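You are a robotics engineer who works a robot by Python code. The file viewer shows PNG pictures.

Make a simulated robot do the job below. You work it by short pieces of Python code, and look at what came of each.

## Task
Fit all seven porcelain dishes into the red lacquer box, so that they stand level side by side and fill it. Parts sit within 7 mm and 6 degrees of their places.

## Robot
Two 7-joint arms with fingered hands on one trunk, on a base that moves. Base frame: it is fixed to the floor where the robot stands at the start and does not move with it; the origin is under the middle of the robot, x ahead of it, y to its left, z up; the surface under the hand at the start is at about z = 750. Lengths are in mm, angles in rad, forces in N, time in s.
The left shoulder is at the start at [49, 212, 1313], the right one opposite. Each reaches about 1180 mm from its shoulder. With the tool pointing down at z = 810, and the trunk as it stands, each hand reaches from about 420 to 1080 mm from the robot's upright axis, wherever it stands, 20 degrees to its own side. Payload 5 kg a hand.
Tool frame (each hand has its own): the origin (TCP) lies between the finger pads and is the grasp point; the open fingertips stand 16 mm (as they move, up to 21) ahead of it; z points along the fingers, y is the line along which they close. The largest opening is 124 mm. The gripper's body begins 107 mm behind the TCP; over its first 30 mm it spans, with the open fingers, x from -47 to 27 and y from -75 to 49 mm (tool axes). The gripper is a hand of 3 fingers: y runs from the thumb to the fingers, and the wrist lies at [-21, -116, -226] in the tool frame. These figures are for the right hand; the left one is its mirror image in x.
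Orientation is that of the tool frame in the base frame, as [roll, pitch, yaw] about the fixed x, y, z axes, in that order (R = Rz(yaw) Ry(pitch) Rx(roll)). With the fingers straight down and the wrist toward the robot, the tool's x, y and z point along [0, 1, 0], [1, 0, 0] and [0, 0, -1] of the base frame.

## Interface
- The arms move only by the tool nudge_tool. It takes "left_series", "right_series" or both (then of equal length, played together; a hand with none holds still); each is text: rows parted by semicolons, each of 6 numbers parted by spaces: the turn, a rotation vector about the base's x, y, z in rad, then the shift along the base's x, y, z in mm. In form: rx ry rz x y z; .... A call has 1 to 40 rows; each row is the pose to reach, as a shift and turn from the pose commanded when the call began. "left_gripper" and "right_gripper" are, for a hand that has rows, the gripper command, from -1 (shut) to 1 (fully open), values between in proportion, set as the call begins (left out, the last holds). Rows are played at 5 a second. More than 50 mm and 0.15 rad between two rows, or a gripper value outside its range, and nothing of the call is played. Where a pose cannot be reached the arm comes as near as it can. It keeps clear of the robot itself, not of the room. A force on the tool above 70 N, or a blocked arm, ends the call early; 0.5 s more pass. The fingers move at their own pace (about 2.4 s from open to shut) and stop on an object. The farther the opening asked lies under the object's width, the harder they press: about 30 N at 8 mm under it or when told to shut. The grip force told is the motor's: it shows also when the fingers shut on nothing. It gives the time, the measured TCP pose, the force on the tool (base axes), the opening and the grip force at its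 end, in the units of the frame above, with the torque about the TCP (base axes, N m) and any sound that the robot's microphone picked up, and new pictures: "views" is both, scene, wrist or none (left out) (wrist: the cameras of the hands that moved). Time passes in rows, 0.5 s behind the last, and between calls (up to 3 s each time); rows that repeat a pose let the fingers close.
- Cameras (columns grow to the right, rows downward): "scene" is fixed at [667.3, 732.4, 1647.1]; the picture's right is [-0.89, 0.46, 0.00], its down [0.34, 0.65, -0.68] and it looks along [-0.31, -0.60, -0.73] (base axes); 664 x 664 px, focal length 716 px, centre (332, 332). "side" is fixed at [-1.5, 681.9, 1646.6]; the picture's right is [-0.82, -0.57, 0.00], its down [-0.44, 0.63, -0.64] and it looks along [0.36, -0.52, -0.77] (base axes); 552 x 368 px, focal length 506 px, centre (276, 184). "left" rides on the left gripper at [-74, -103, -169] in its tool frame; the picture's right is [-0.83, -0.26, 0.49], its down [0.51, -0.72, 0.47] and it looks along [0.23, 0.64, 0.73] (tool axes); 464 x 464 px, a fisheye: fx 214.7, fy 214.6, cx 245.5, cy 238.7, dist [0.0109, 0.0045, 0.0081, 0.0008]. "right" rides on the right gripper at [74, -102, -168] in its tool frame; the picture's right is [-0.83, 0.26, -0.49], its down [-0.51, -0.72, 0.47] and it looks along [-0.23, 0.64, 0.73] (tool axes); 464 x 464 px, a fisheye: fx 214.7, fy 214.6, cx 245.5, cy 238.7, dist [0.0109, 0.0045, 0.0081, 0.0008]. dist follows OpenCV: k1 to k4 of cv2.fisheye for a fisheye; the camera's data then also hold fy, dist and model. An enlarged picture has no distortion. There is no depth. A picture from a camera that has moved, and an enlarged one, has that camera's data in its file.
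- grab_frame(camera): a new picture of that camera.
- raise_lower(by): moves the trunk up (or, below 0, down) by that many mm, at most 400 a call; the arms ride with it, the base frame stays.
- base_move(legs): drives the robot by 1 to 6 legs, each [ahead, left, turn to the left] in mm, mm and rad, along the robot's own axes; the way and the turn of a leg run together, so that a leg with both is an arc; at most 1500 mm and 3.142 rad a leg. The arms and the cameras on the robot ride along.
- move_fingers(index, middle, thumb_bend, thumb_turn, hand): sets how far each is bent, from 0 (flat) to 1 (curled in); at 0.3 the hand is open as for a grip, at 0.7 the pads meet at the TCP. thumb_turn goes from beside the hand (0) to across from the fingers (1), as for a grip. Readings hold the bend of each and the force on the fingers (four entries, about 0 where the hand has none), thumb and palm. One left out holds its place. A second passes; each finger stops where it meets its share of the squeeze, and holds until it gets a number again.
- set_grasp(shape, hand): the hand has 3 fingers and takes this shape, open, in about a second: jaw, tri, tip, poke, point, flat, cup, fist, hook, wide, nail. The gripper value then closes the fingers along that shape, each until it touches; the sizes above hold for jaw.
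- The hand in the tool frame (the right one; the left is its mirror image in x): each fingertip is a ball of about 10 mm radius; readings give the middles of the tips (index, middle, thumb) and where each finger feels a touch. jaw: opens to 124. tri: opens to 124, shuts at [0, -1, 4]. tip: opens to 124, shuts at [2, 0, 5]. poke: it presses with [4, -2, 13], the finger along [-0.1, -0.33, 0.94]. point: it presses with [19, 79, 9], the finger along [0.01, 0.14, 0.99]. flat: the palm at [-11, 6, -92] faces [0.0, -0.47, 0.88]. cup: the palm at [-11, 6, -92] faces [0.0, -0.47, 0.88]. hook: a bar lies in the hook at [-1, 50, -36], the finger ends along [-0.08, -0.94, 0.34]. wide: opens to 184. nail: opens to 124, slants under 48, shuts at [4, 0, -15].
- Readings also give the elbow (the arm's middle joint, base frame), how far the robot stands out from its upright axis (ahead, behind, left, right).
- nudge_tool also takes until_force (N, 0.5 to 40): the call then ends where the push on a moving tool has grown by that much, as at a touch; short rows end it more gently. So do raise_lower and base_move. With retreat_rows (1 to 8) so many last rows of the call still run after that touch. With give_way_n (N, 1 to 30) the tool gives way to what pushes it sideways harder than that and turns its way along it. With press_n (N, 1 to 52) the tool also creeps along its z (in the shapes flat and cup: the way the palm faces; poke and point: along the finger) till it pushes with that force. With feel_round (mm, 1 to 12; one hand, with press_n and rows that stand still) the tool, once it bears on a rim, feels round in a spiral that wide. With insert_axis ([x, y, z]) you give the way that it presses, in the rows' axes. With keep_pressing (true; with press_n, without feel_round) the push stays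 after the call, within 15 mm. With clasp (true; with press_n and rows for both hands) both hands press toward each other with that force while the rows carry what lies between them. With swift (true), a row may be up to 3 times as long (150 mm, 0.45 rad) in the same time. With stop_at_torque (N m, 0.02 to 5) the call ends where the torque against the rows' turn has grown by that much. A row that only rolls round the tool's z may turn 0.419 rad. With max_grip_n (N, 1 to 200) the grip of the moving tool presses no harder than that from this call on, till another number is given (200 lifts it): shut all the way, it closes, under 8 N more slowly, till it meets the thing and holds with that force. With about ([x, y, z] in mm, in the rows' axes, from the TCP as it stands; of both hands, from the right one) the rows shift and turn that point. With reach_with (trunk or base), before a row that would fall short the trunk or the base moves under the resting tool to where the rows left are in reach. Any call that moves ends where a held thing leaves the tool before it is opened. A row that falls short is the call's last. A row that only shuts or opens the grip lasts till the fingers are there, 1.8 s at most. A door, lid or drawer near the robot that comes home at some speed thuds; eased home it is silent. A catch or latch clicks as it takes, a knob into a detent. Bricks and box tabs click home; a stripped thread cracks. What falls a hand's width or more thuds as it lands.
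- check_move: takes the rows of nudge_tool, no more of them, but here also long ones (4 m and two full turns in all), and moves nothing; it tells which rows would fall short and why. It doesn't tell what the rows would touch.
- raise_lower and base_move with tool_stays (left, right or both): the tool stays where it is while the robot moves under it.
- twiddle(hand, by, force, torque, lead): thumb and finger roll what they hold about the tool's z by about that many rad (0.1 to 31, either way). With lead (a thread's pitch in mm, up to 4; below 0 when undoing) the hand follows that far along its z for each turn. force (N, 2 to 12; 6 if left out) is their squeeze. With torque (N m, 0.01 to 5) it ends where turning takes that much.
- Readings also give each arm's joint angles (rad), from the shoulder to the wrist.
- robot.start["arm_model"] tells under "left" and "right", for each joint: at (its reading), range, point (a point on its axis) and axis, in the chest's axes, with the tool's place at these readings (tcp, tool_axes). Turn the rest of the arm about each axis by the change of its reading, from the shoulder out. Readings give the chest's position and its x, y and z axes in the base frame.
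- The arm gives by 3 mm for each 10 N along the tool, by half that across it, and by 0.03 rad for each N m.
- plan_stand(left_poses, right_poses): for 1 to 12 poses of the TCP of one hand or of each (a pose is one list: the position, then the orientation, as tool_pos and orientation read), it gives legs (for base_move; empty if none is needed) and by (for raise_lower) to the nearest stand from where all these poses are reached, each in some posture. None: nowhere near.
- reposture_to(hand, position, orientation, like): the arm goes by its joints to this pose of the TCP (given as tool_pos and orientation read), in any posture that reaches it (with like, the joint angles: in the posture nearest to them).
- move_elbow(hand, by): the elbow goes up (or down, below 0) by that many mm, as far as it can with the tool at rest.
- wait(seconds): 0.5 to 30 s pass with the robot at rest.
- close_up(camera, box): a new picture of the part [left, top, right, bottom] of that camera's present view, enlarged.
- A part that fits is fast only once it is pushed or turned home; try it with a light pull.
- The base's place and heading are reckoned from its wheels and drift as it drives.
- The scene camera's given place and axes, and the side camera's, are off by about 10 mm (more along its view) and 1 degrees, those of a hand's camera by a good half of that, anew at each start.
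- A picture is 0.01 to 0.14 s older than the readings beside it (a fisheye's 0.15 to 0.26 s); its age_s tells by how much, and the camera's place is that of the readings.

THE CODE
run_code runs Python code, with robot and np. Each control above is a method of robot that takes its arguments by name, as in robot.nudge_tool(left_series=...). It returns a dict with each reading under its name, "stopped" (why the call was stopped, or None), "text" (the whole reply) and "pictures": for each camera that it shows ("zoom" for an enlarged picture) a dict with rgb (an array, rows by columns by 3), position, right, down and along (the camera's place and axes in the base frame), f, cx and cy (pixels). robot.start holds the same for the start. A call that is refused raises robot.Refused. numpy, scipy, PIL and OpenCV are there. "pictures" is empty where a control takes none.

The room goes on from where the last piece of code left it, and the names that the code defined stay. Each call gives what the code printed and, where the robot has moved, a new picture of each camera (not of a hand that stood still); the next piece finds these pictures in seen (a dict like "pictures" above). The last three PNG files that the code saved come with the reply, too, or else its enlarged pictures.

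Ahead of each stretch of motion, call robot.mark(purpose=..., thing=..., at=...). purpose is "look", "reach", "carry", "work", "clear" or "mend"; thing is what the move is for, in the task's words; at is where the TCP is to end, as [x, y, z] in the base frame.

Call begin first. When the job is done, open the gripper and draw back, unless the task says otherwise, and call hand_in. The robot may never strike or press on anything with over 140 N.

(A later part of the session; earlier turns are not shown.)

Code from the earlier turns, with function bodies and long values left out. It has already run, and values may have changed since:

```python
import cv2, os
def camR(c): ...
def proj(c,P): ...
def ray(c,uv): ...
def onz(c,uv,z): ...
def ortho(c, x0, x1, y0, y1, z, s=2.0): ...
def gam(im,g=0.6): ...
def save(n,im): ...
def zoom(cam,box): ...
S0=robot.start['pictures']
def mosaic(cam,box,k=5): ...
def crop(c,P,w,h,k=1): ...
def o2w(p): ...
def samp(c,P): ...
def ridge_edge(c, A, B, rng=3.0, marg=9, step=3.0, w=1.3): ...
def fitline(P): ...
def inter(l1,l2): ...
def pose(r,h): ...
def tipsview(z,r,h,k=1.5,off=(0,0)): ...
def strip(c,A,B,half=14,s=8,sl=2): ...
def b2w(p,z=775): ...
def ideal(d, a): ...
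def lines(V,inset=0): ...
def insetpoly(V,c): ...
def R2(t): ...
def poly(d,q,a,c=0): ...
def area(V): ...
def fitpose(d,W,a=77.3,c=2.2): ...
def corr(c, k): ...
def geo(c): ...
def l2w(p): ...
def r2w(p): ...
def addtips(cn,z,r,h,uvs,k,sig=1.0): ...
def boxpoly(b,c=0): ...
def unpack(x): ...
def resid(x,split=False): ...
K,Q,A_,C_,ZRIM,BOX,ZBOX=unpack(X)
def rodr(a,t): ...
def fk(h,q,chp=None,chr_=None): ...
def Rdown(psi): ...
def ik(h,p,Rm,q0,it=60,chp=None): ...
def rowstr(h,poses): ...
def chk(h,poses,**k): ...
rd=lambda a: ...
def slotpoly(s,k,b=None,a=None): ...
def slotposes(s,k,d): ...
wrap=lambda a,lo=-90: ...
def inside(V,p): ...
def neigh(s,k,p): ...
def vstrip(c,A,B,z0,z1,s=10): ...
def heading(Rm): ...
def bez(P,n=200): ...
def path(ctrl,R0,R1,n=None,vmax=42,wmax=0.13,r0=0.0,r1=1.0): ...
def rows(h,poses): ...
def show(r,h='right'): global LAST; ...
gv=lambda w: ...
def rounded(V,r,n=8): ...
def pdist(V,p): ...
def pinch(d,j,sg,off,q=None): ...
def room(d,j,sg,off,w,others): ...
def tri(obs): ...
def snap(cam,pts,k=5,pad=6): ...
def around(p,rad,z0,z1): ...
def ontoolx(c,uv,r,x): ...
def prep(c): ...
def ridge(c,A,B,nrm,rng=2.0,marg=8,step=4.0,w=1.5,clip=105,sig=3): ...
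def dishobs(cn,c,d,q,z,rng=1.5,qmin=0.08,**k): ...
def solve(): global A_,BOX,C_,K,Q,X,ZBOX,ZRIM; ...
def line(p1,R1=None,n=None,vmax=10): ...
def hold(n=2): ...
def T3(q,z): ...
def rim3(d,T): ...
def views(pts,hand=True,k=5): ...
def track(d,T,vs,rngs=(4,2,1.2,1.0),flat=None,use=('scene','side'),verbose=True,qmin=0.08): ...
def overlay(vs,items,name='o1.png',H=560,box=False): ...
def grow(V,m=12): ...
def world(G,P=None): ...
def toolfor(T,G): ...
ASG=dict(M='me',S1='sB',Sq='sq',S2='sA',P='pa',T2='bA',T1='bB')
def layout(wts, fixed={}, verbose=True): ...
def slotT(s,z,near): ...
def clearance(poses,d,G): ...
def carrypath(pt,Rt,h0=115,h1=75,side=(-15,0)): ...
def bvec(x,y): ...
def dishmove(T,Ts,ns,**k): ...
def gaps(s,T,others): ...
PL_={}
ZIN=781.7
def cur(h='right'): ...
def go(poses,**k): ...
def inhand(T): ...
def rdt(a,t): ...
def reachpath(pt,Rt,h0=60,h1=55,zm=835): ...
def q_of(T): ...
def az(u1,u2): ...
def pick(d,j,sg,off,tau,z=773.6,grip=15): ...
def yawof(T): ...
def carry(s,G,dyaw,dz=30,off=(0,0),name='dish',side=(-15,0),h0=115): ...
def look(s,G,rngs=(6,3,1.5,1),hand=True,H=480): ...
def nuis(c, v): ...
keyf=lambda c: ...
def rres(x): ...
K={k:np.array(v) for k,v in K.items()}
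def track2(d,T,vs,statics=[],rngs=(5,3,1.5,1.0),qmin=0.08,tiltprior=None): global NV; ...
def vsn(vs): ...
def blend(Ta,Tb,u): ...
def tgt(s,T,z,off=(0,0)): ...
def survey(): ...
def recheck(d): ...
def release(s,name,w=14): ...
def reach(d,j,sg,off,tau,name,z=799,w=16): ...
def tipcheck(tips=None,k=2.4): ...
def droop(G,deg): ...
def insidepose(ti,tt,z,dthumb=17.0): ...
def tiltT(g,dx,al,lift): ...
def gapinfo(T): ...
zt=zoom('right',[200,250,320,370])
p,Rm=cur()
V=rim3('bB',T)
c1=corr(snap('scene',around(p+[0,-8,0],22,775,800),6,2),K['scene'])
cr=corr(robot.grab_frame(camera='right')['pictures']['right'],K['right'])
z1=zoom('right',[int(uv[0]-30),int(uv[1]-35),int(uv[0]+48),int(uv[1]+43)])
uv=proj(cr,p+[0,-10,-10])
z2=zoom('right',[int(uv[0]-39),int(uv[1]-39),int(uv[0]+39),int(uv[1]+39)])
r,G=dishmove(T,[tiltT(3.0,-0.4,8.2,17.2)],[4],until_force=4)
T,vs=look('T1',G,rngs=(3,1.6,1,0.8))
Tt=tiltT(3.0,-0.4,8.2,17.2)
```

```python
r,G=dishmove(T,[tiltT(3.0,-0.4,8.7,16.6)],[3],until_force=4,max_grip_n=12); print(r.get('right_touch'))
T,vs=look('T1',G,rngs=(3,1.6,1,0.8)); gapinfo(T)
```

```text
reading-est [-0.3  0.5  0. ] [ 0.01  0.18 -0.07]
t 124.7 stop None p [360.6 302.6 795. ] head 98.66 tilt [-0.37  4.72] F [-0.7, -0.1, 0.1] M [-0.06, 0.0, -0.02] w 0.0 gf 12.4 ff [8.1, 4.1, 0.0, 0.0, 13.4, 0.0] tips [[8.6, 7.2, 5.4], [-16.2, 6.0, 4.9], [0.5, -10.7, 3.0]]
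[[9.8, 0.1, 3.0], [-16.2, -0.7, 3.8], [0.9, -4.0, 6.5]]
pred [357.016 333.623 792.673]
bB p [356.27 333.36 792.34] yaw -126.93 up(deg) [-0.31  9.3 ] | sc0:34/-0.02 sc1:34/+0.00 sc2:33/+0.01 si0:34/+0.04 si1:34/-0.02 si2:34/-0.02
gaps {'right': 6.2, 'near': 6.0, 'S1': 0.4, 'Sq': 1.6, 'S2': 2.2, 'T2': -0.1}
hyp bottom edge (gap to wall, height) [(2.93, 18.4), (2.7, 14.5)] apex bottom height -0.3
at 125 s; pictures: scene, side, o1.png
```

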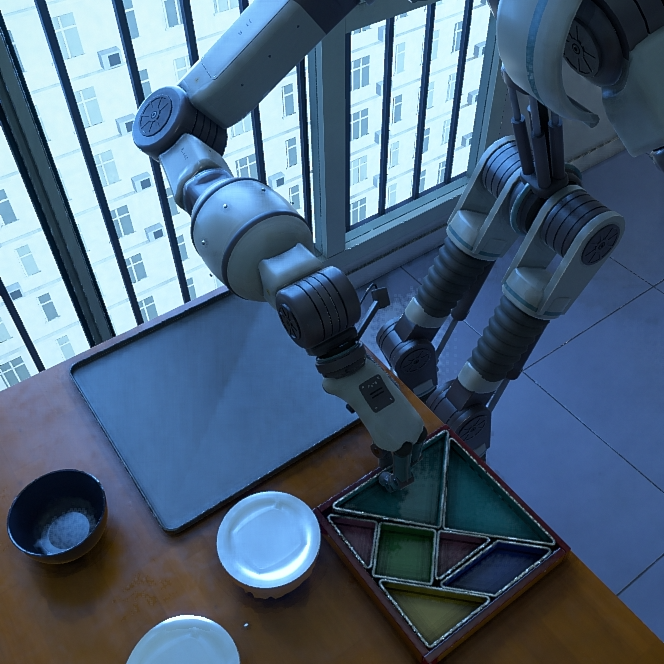

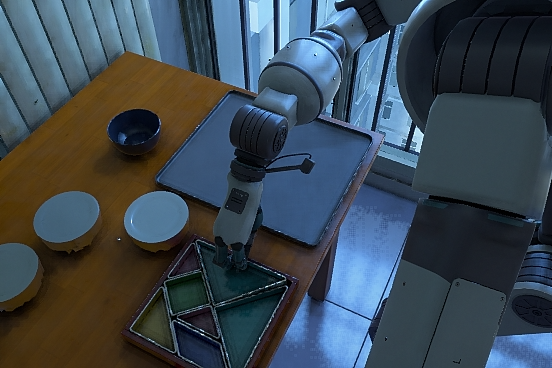

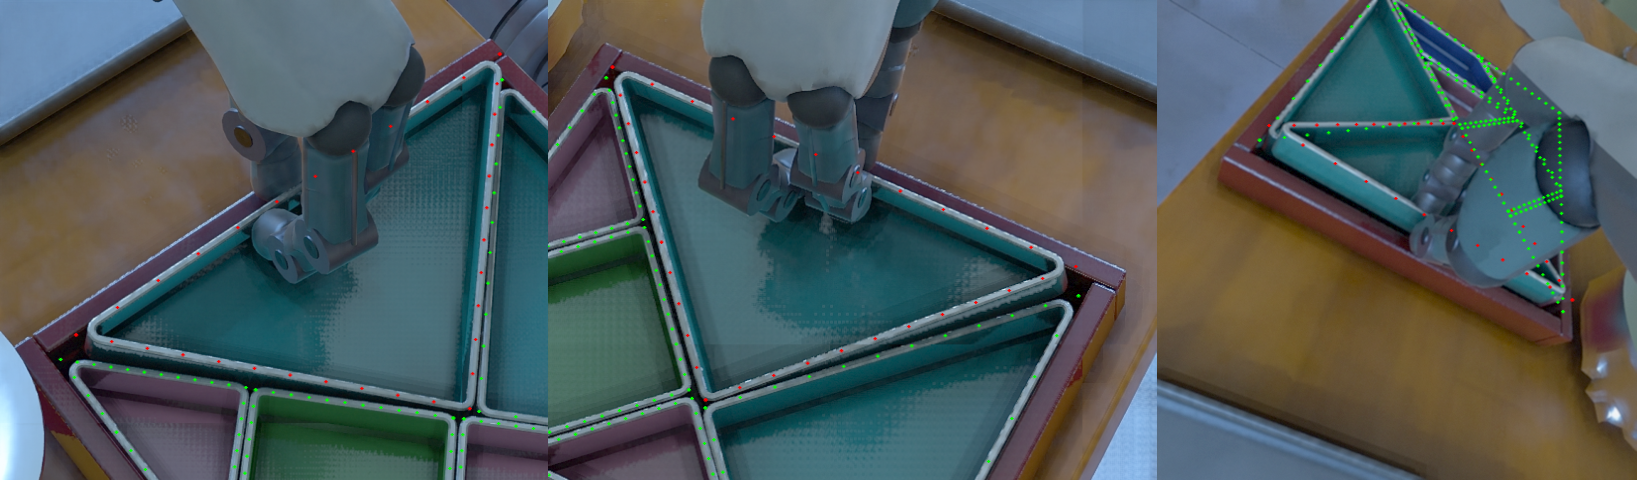

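```python
p,Rm=cur(); robot.mark(purpose='clear',thing='last large green triangular dish',at=[380.0,190.0,930.0])
r=go([(p+[0,0,0.3],Rm),(p+[0,0,2.5],Rm),(p+[0,0,6],Rm)],right_gripper=gv(12)); print(r['text'][-420:]); print([l for l in r['text'].split('\n') if 'sound' in l or 'hear' in l])
T=tiltT(2.5,-0.5,0,0); vs=views([[*v,ZIN] for v in boxpoly(BOX,-12)]); T=track('bB',T,vs,rngs=(3,1.5,1,0.8)); gapinfo(T); print(gaps('T1',T,PL_)); overlay(vs,[(rim3('bB',T),(255,0,0))],H=560)
```

```text
reading-est [-1.8  1.2 -0.8] [ 0.01  0.13 -0.05]
t 126.5 stop None p [359.  303.5 800.2] head 98.66 tilt [-0.37  4.72] F [0.8, -0.5, 0.3] M [-0.01, 0.02, 0.0] w 13.8 gf 0.0 ff [0.1, 0.0, 0.0, 0.0, 0.1, 0.0] tips [[8.0, 15.1, 4.7], [-15.2, 16.6, 5.3], [0.7, -17.4, 3.3]]
4, 3.3]]
right_joint angles: [1.253, 0.195, -1.614, 1.885, 0.927, -0.883, -0.04]
right_elbow: [425.8, -270.8, 1021.4]
right joints allow a turn about the tool's z of: [2.443, -3.316]
trunk travel left (down, up): [-501.0, 63.0]
robot x, y, heading: [1.5, -1.0, -0.001]
stands out: [519.0, 260.0, 864.0, 335.0]
chest position: [30.9, 0.3, 1321.0]
chest axes: [[0.9429, 0.0, -0.333], [0.0, 1.0, 0.0], [0.333, 0.0, 0.9429]]
[]
bB p [356.74 332.   781.78] yaw -127.32 up(deg) [-0.14  0.07] | sc0:34/-0.01 sc1:30/-0.09 sc2:34/-0.00 si0:34/-0.04 si1:21/-0.02 si2:31/-0.02
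hyp bottom edge (gap to wall, height) [(5.77, -0.1), (3.1, 0.4)] apex bottom height -0.0
{'right': 3.2, 'near': 5.7, 'S1': 2.3, 'Sq': 1.5, 'S2': 2.1, 'T2': 0.2}
at 126 s; pictures: scene, right, side, o1.png
```

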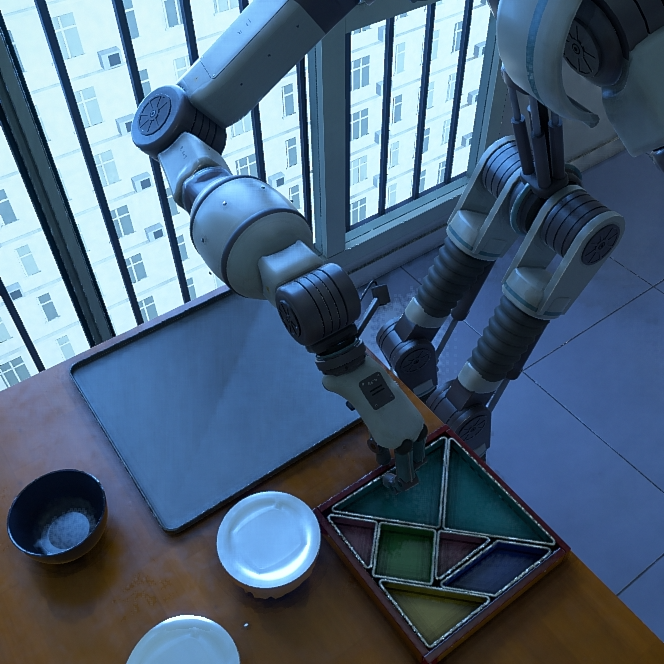

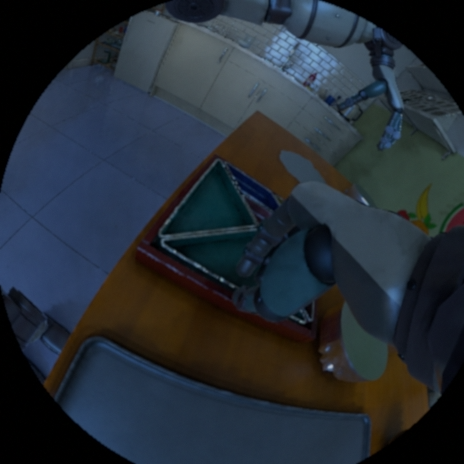

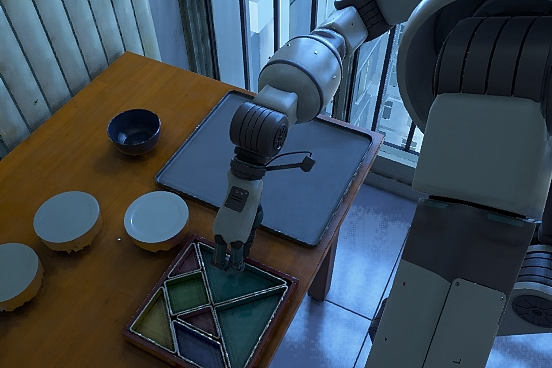

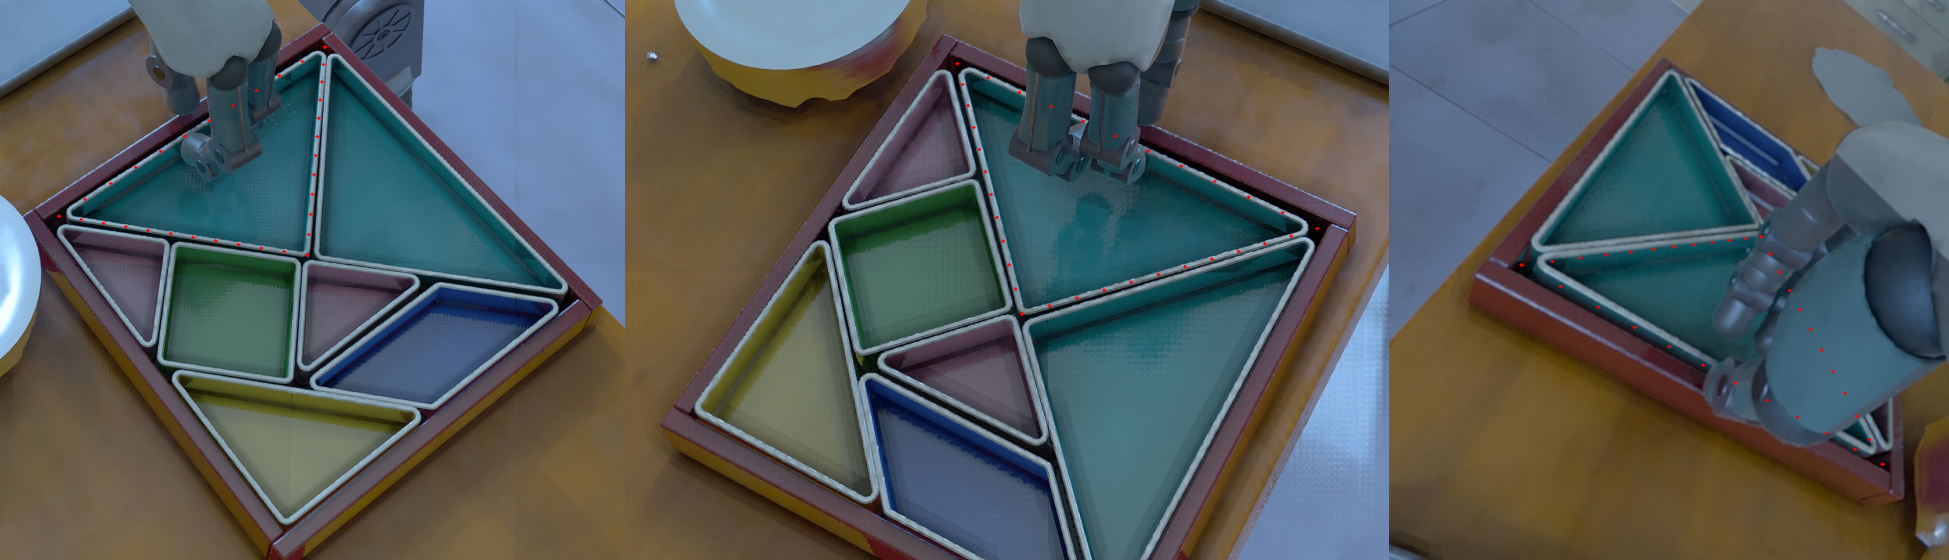

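```python
PL_['T1']=T; p0,R0=cur(); pt=np.array([420,160,940.])
PR=path([p0,p0+[0,0,90],pt],R0,rd(85),vmax=26,r0=0.15); c=robot.check_move(right_series=rows('right',PR))['text']; assert c.startswith('every'),c
r=go(PR,right_gripper=1)
vb=views([[*v,ZIN] for v in boxpoly(BOX,-14)],hand=False)
for s in PL_:
    Tf=track(ASG[s],T3(q_of(PL_[s]),ZIN),vb,rngs=(1.4,1,0.8),verbose=False); q=q_of(Tf)
    qn=min(slotposes(s,0,ASG[s]),key=lambda a:abs(wrap(np.degrees(a[2]-q[2]),-180)))
    print('%-3s off nominal %.1f mm, %.1f deg; rim z %.1f; tilt %.1f deg'%(s,np.linalg.norm(q[:2]-qn[:2]),wrap(np.degrees(q[2]-qn[2]),-180),Tf[0][2],np.degrees(np.arccos(Tf[1][2,2]))))
im=gam(ortho(corr(vb[0][1],K['scene']),200,500,250,550,ZBOX,3))
for v in boxpoly(BOX): cv2.circle(im,(int((550-v[1])*3),int((500-v[0])*3)),3,(0,255,0),-1)
save('o1.png',im)
now=robot.grab_frame(camera='scene')['pictures']['scene']['rgb']; save('o2.png',np.hstack([S0['scene']['rgb'],now]))
```

```text
reading-est [ 1.  -1.2  1.8] [-0.1  -0.05  0.15]
t 129.2 stop None p [421.  158.8 941.8] head 85.15 tilt [ 0.05 -0.1 ] F [0.1, 0.8, 0.2] M [-0.02, 0.0, -0.04] w 117.1 gf 0.0 ff [0.1, 0.0, 0.1, 0.1, 0.0, 0.0] tips [[8.3, 70.2, 3.6], [-14.6, 70.5, 4.9], [-0.4, -72.1, 1.9]]
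M   off nominal 1.2 mm, -0.5 deg; rim z 781.9; tilt 0.4 deg
S1  off nominal 1.2 mm, -0.4 deg; rim z 781.7; tilt 0.6 deg
Sq  off nominal 1.9 mm, 0.1 deg; rim z 781.8; tilt 0.1 deg
S2  off nominal 2.3 mm, 0.2 deg; rim z 782.1; tilt 0.6 deg
P   off nominal 3.2 mm, -0.4 deg; rim z 781.5; tilt 1.0 deg
T2  off nominal 4.2 mm, -0.0 deg; rim z 782.0; tilt 0.1 deg
T1  off nominal 3.8 mm, -0.8 deg; rim z 781.8; tilt 0.1 deg
at 132 s; pictures: scene, right, side, o1.png, o2.png
```

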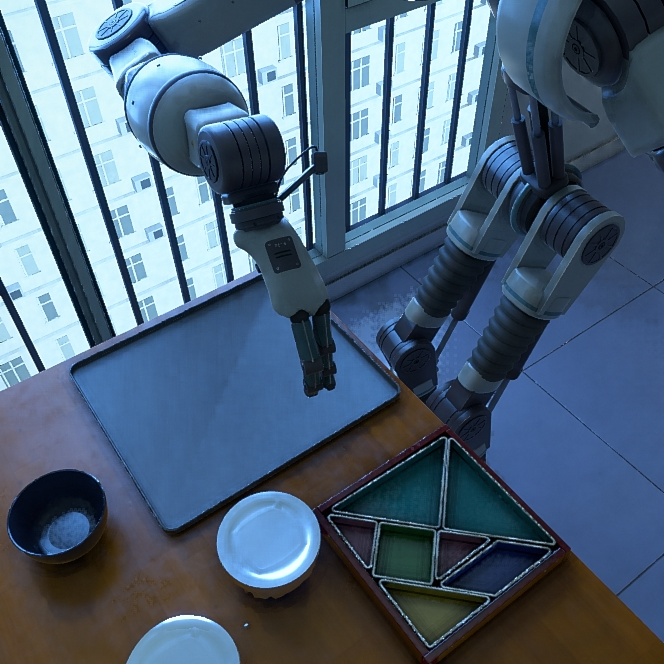

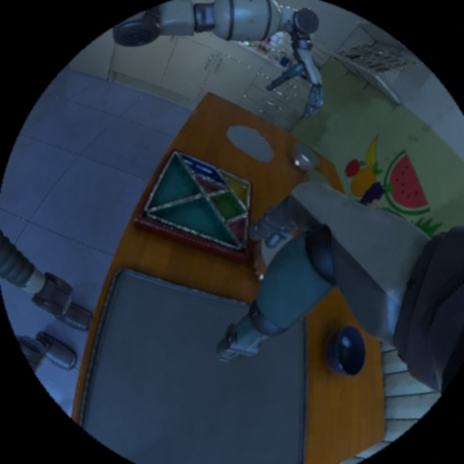

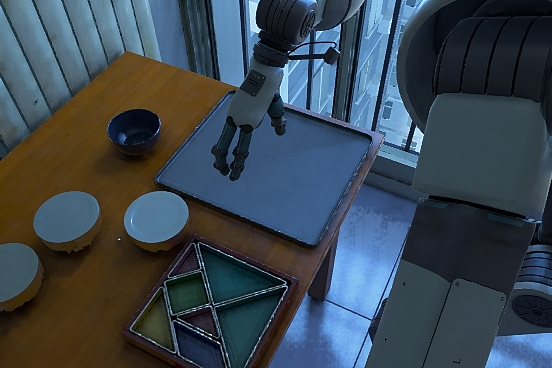

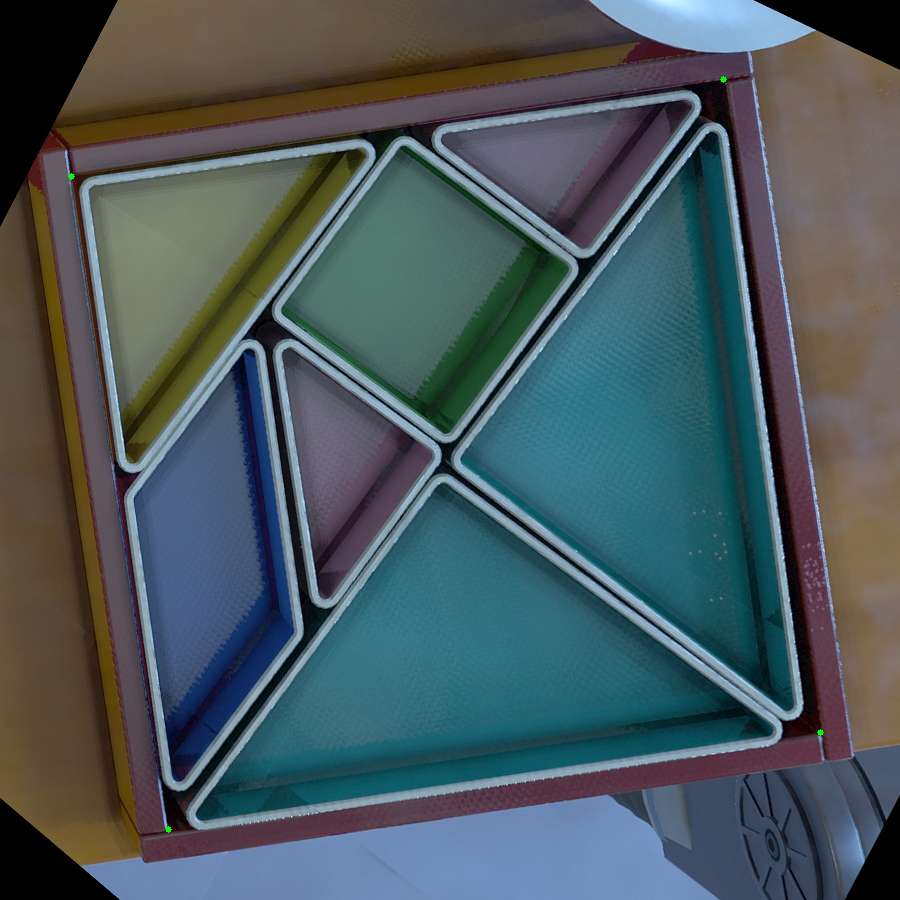

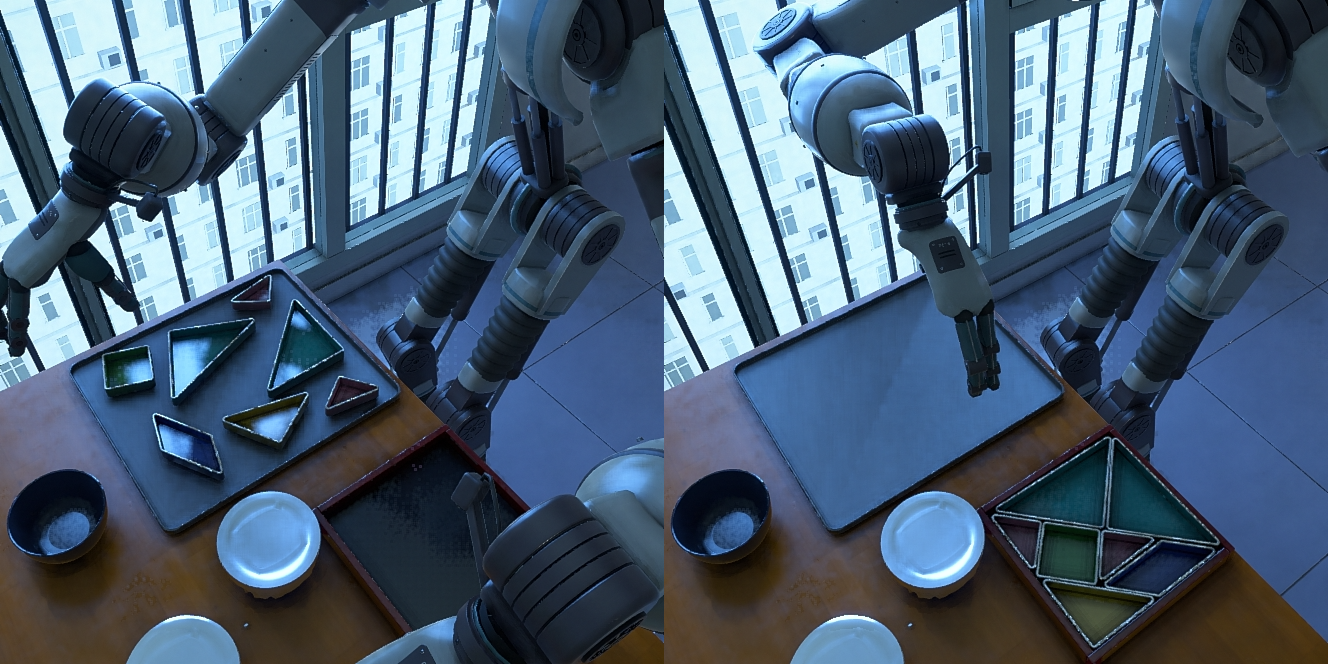

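Request:
hand_in()

```text
Handed in.
```

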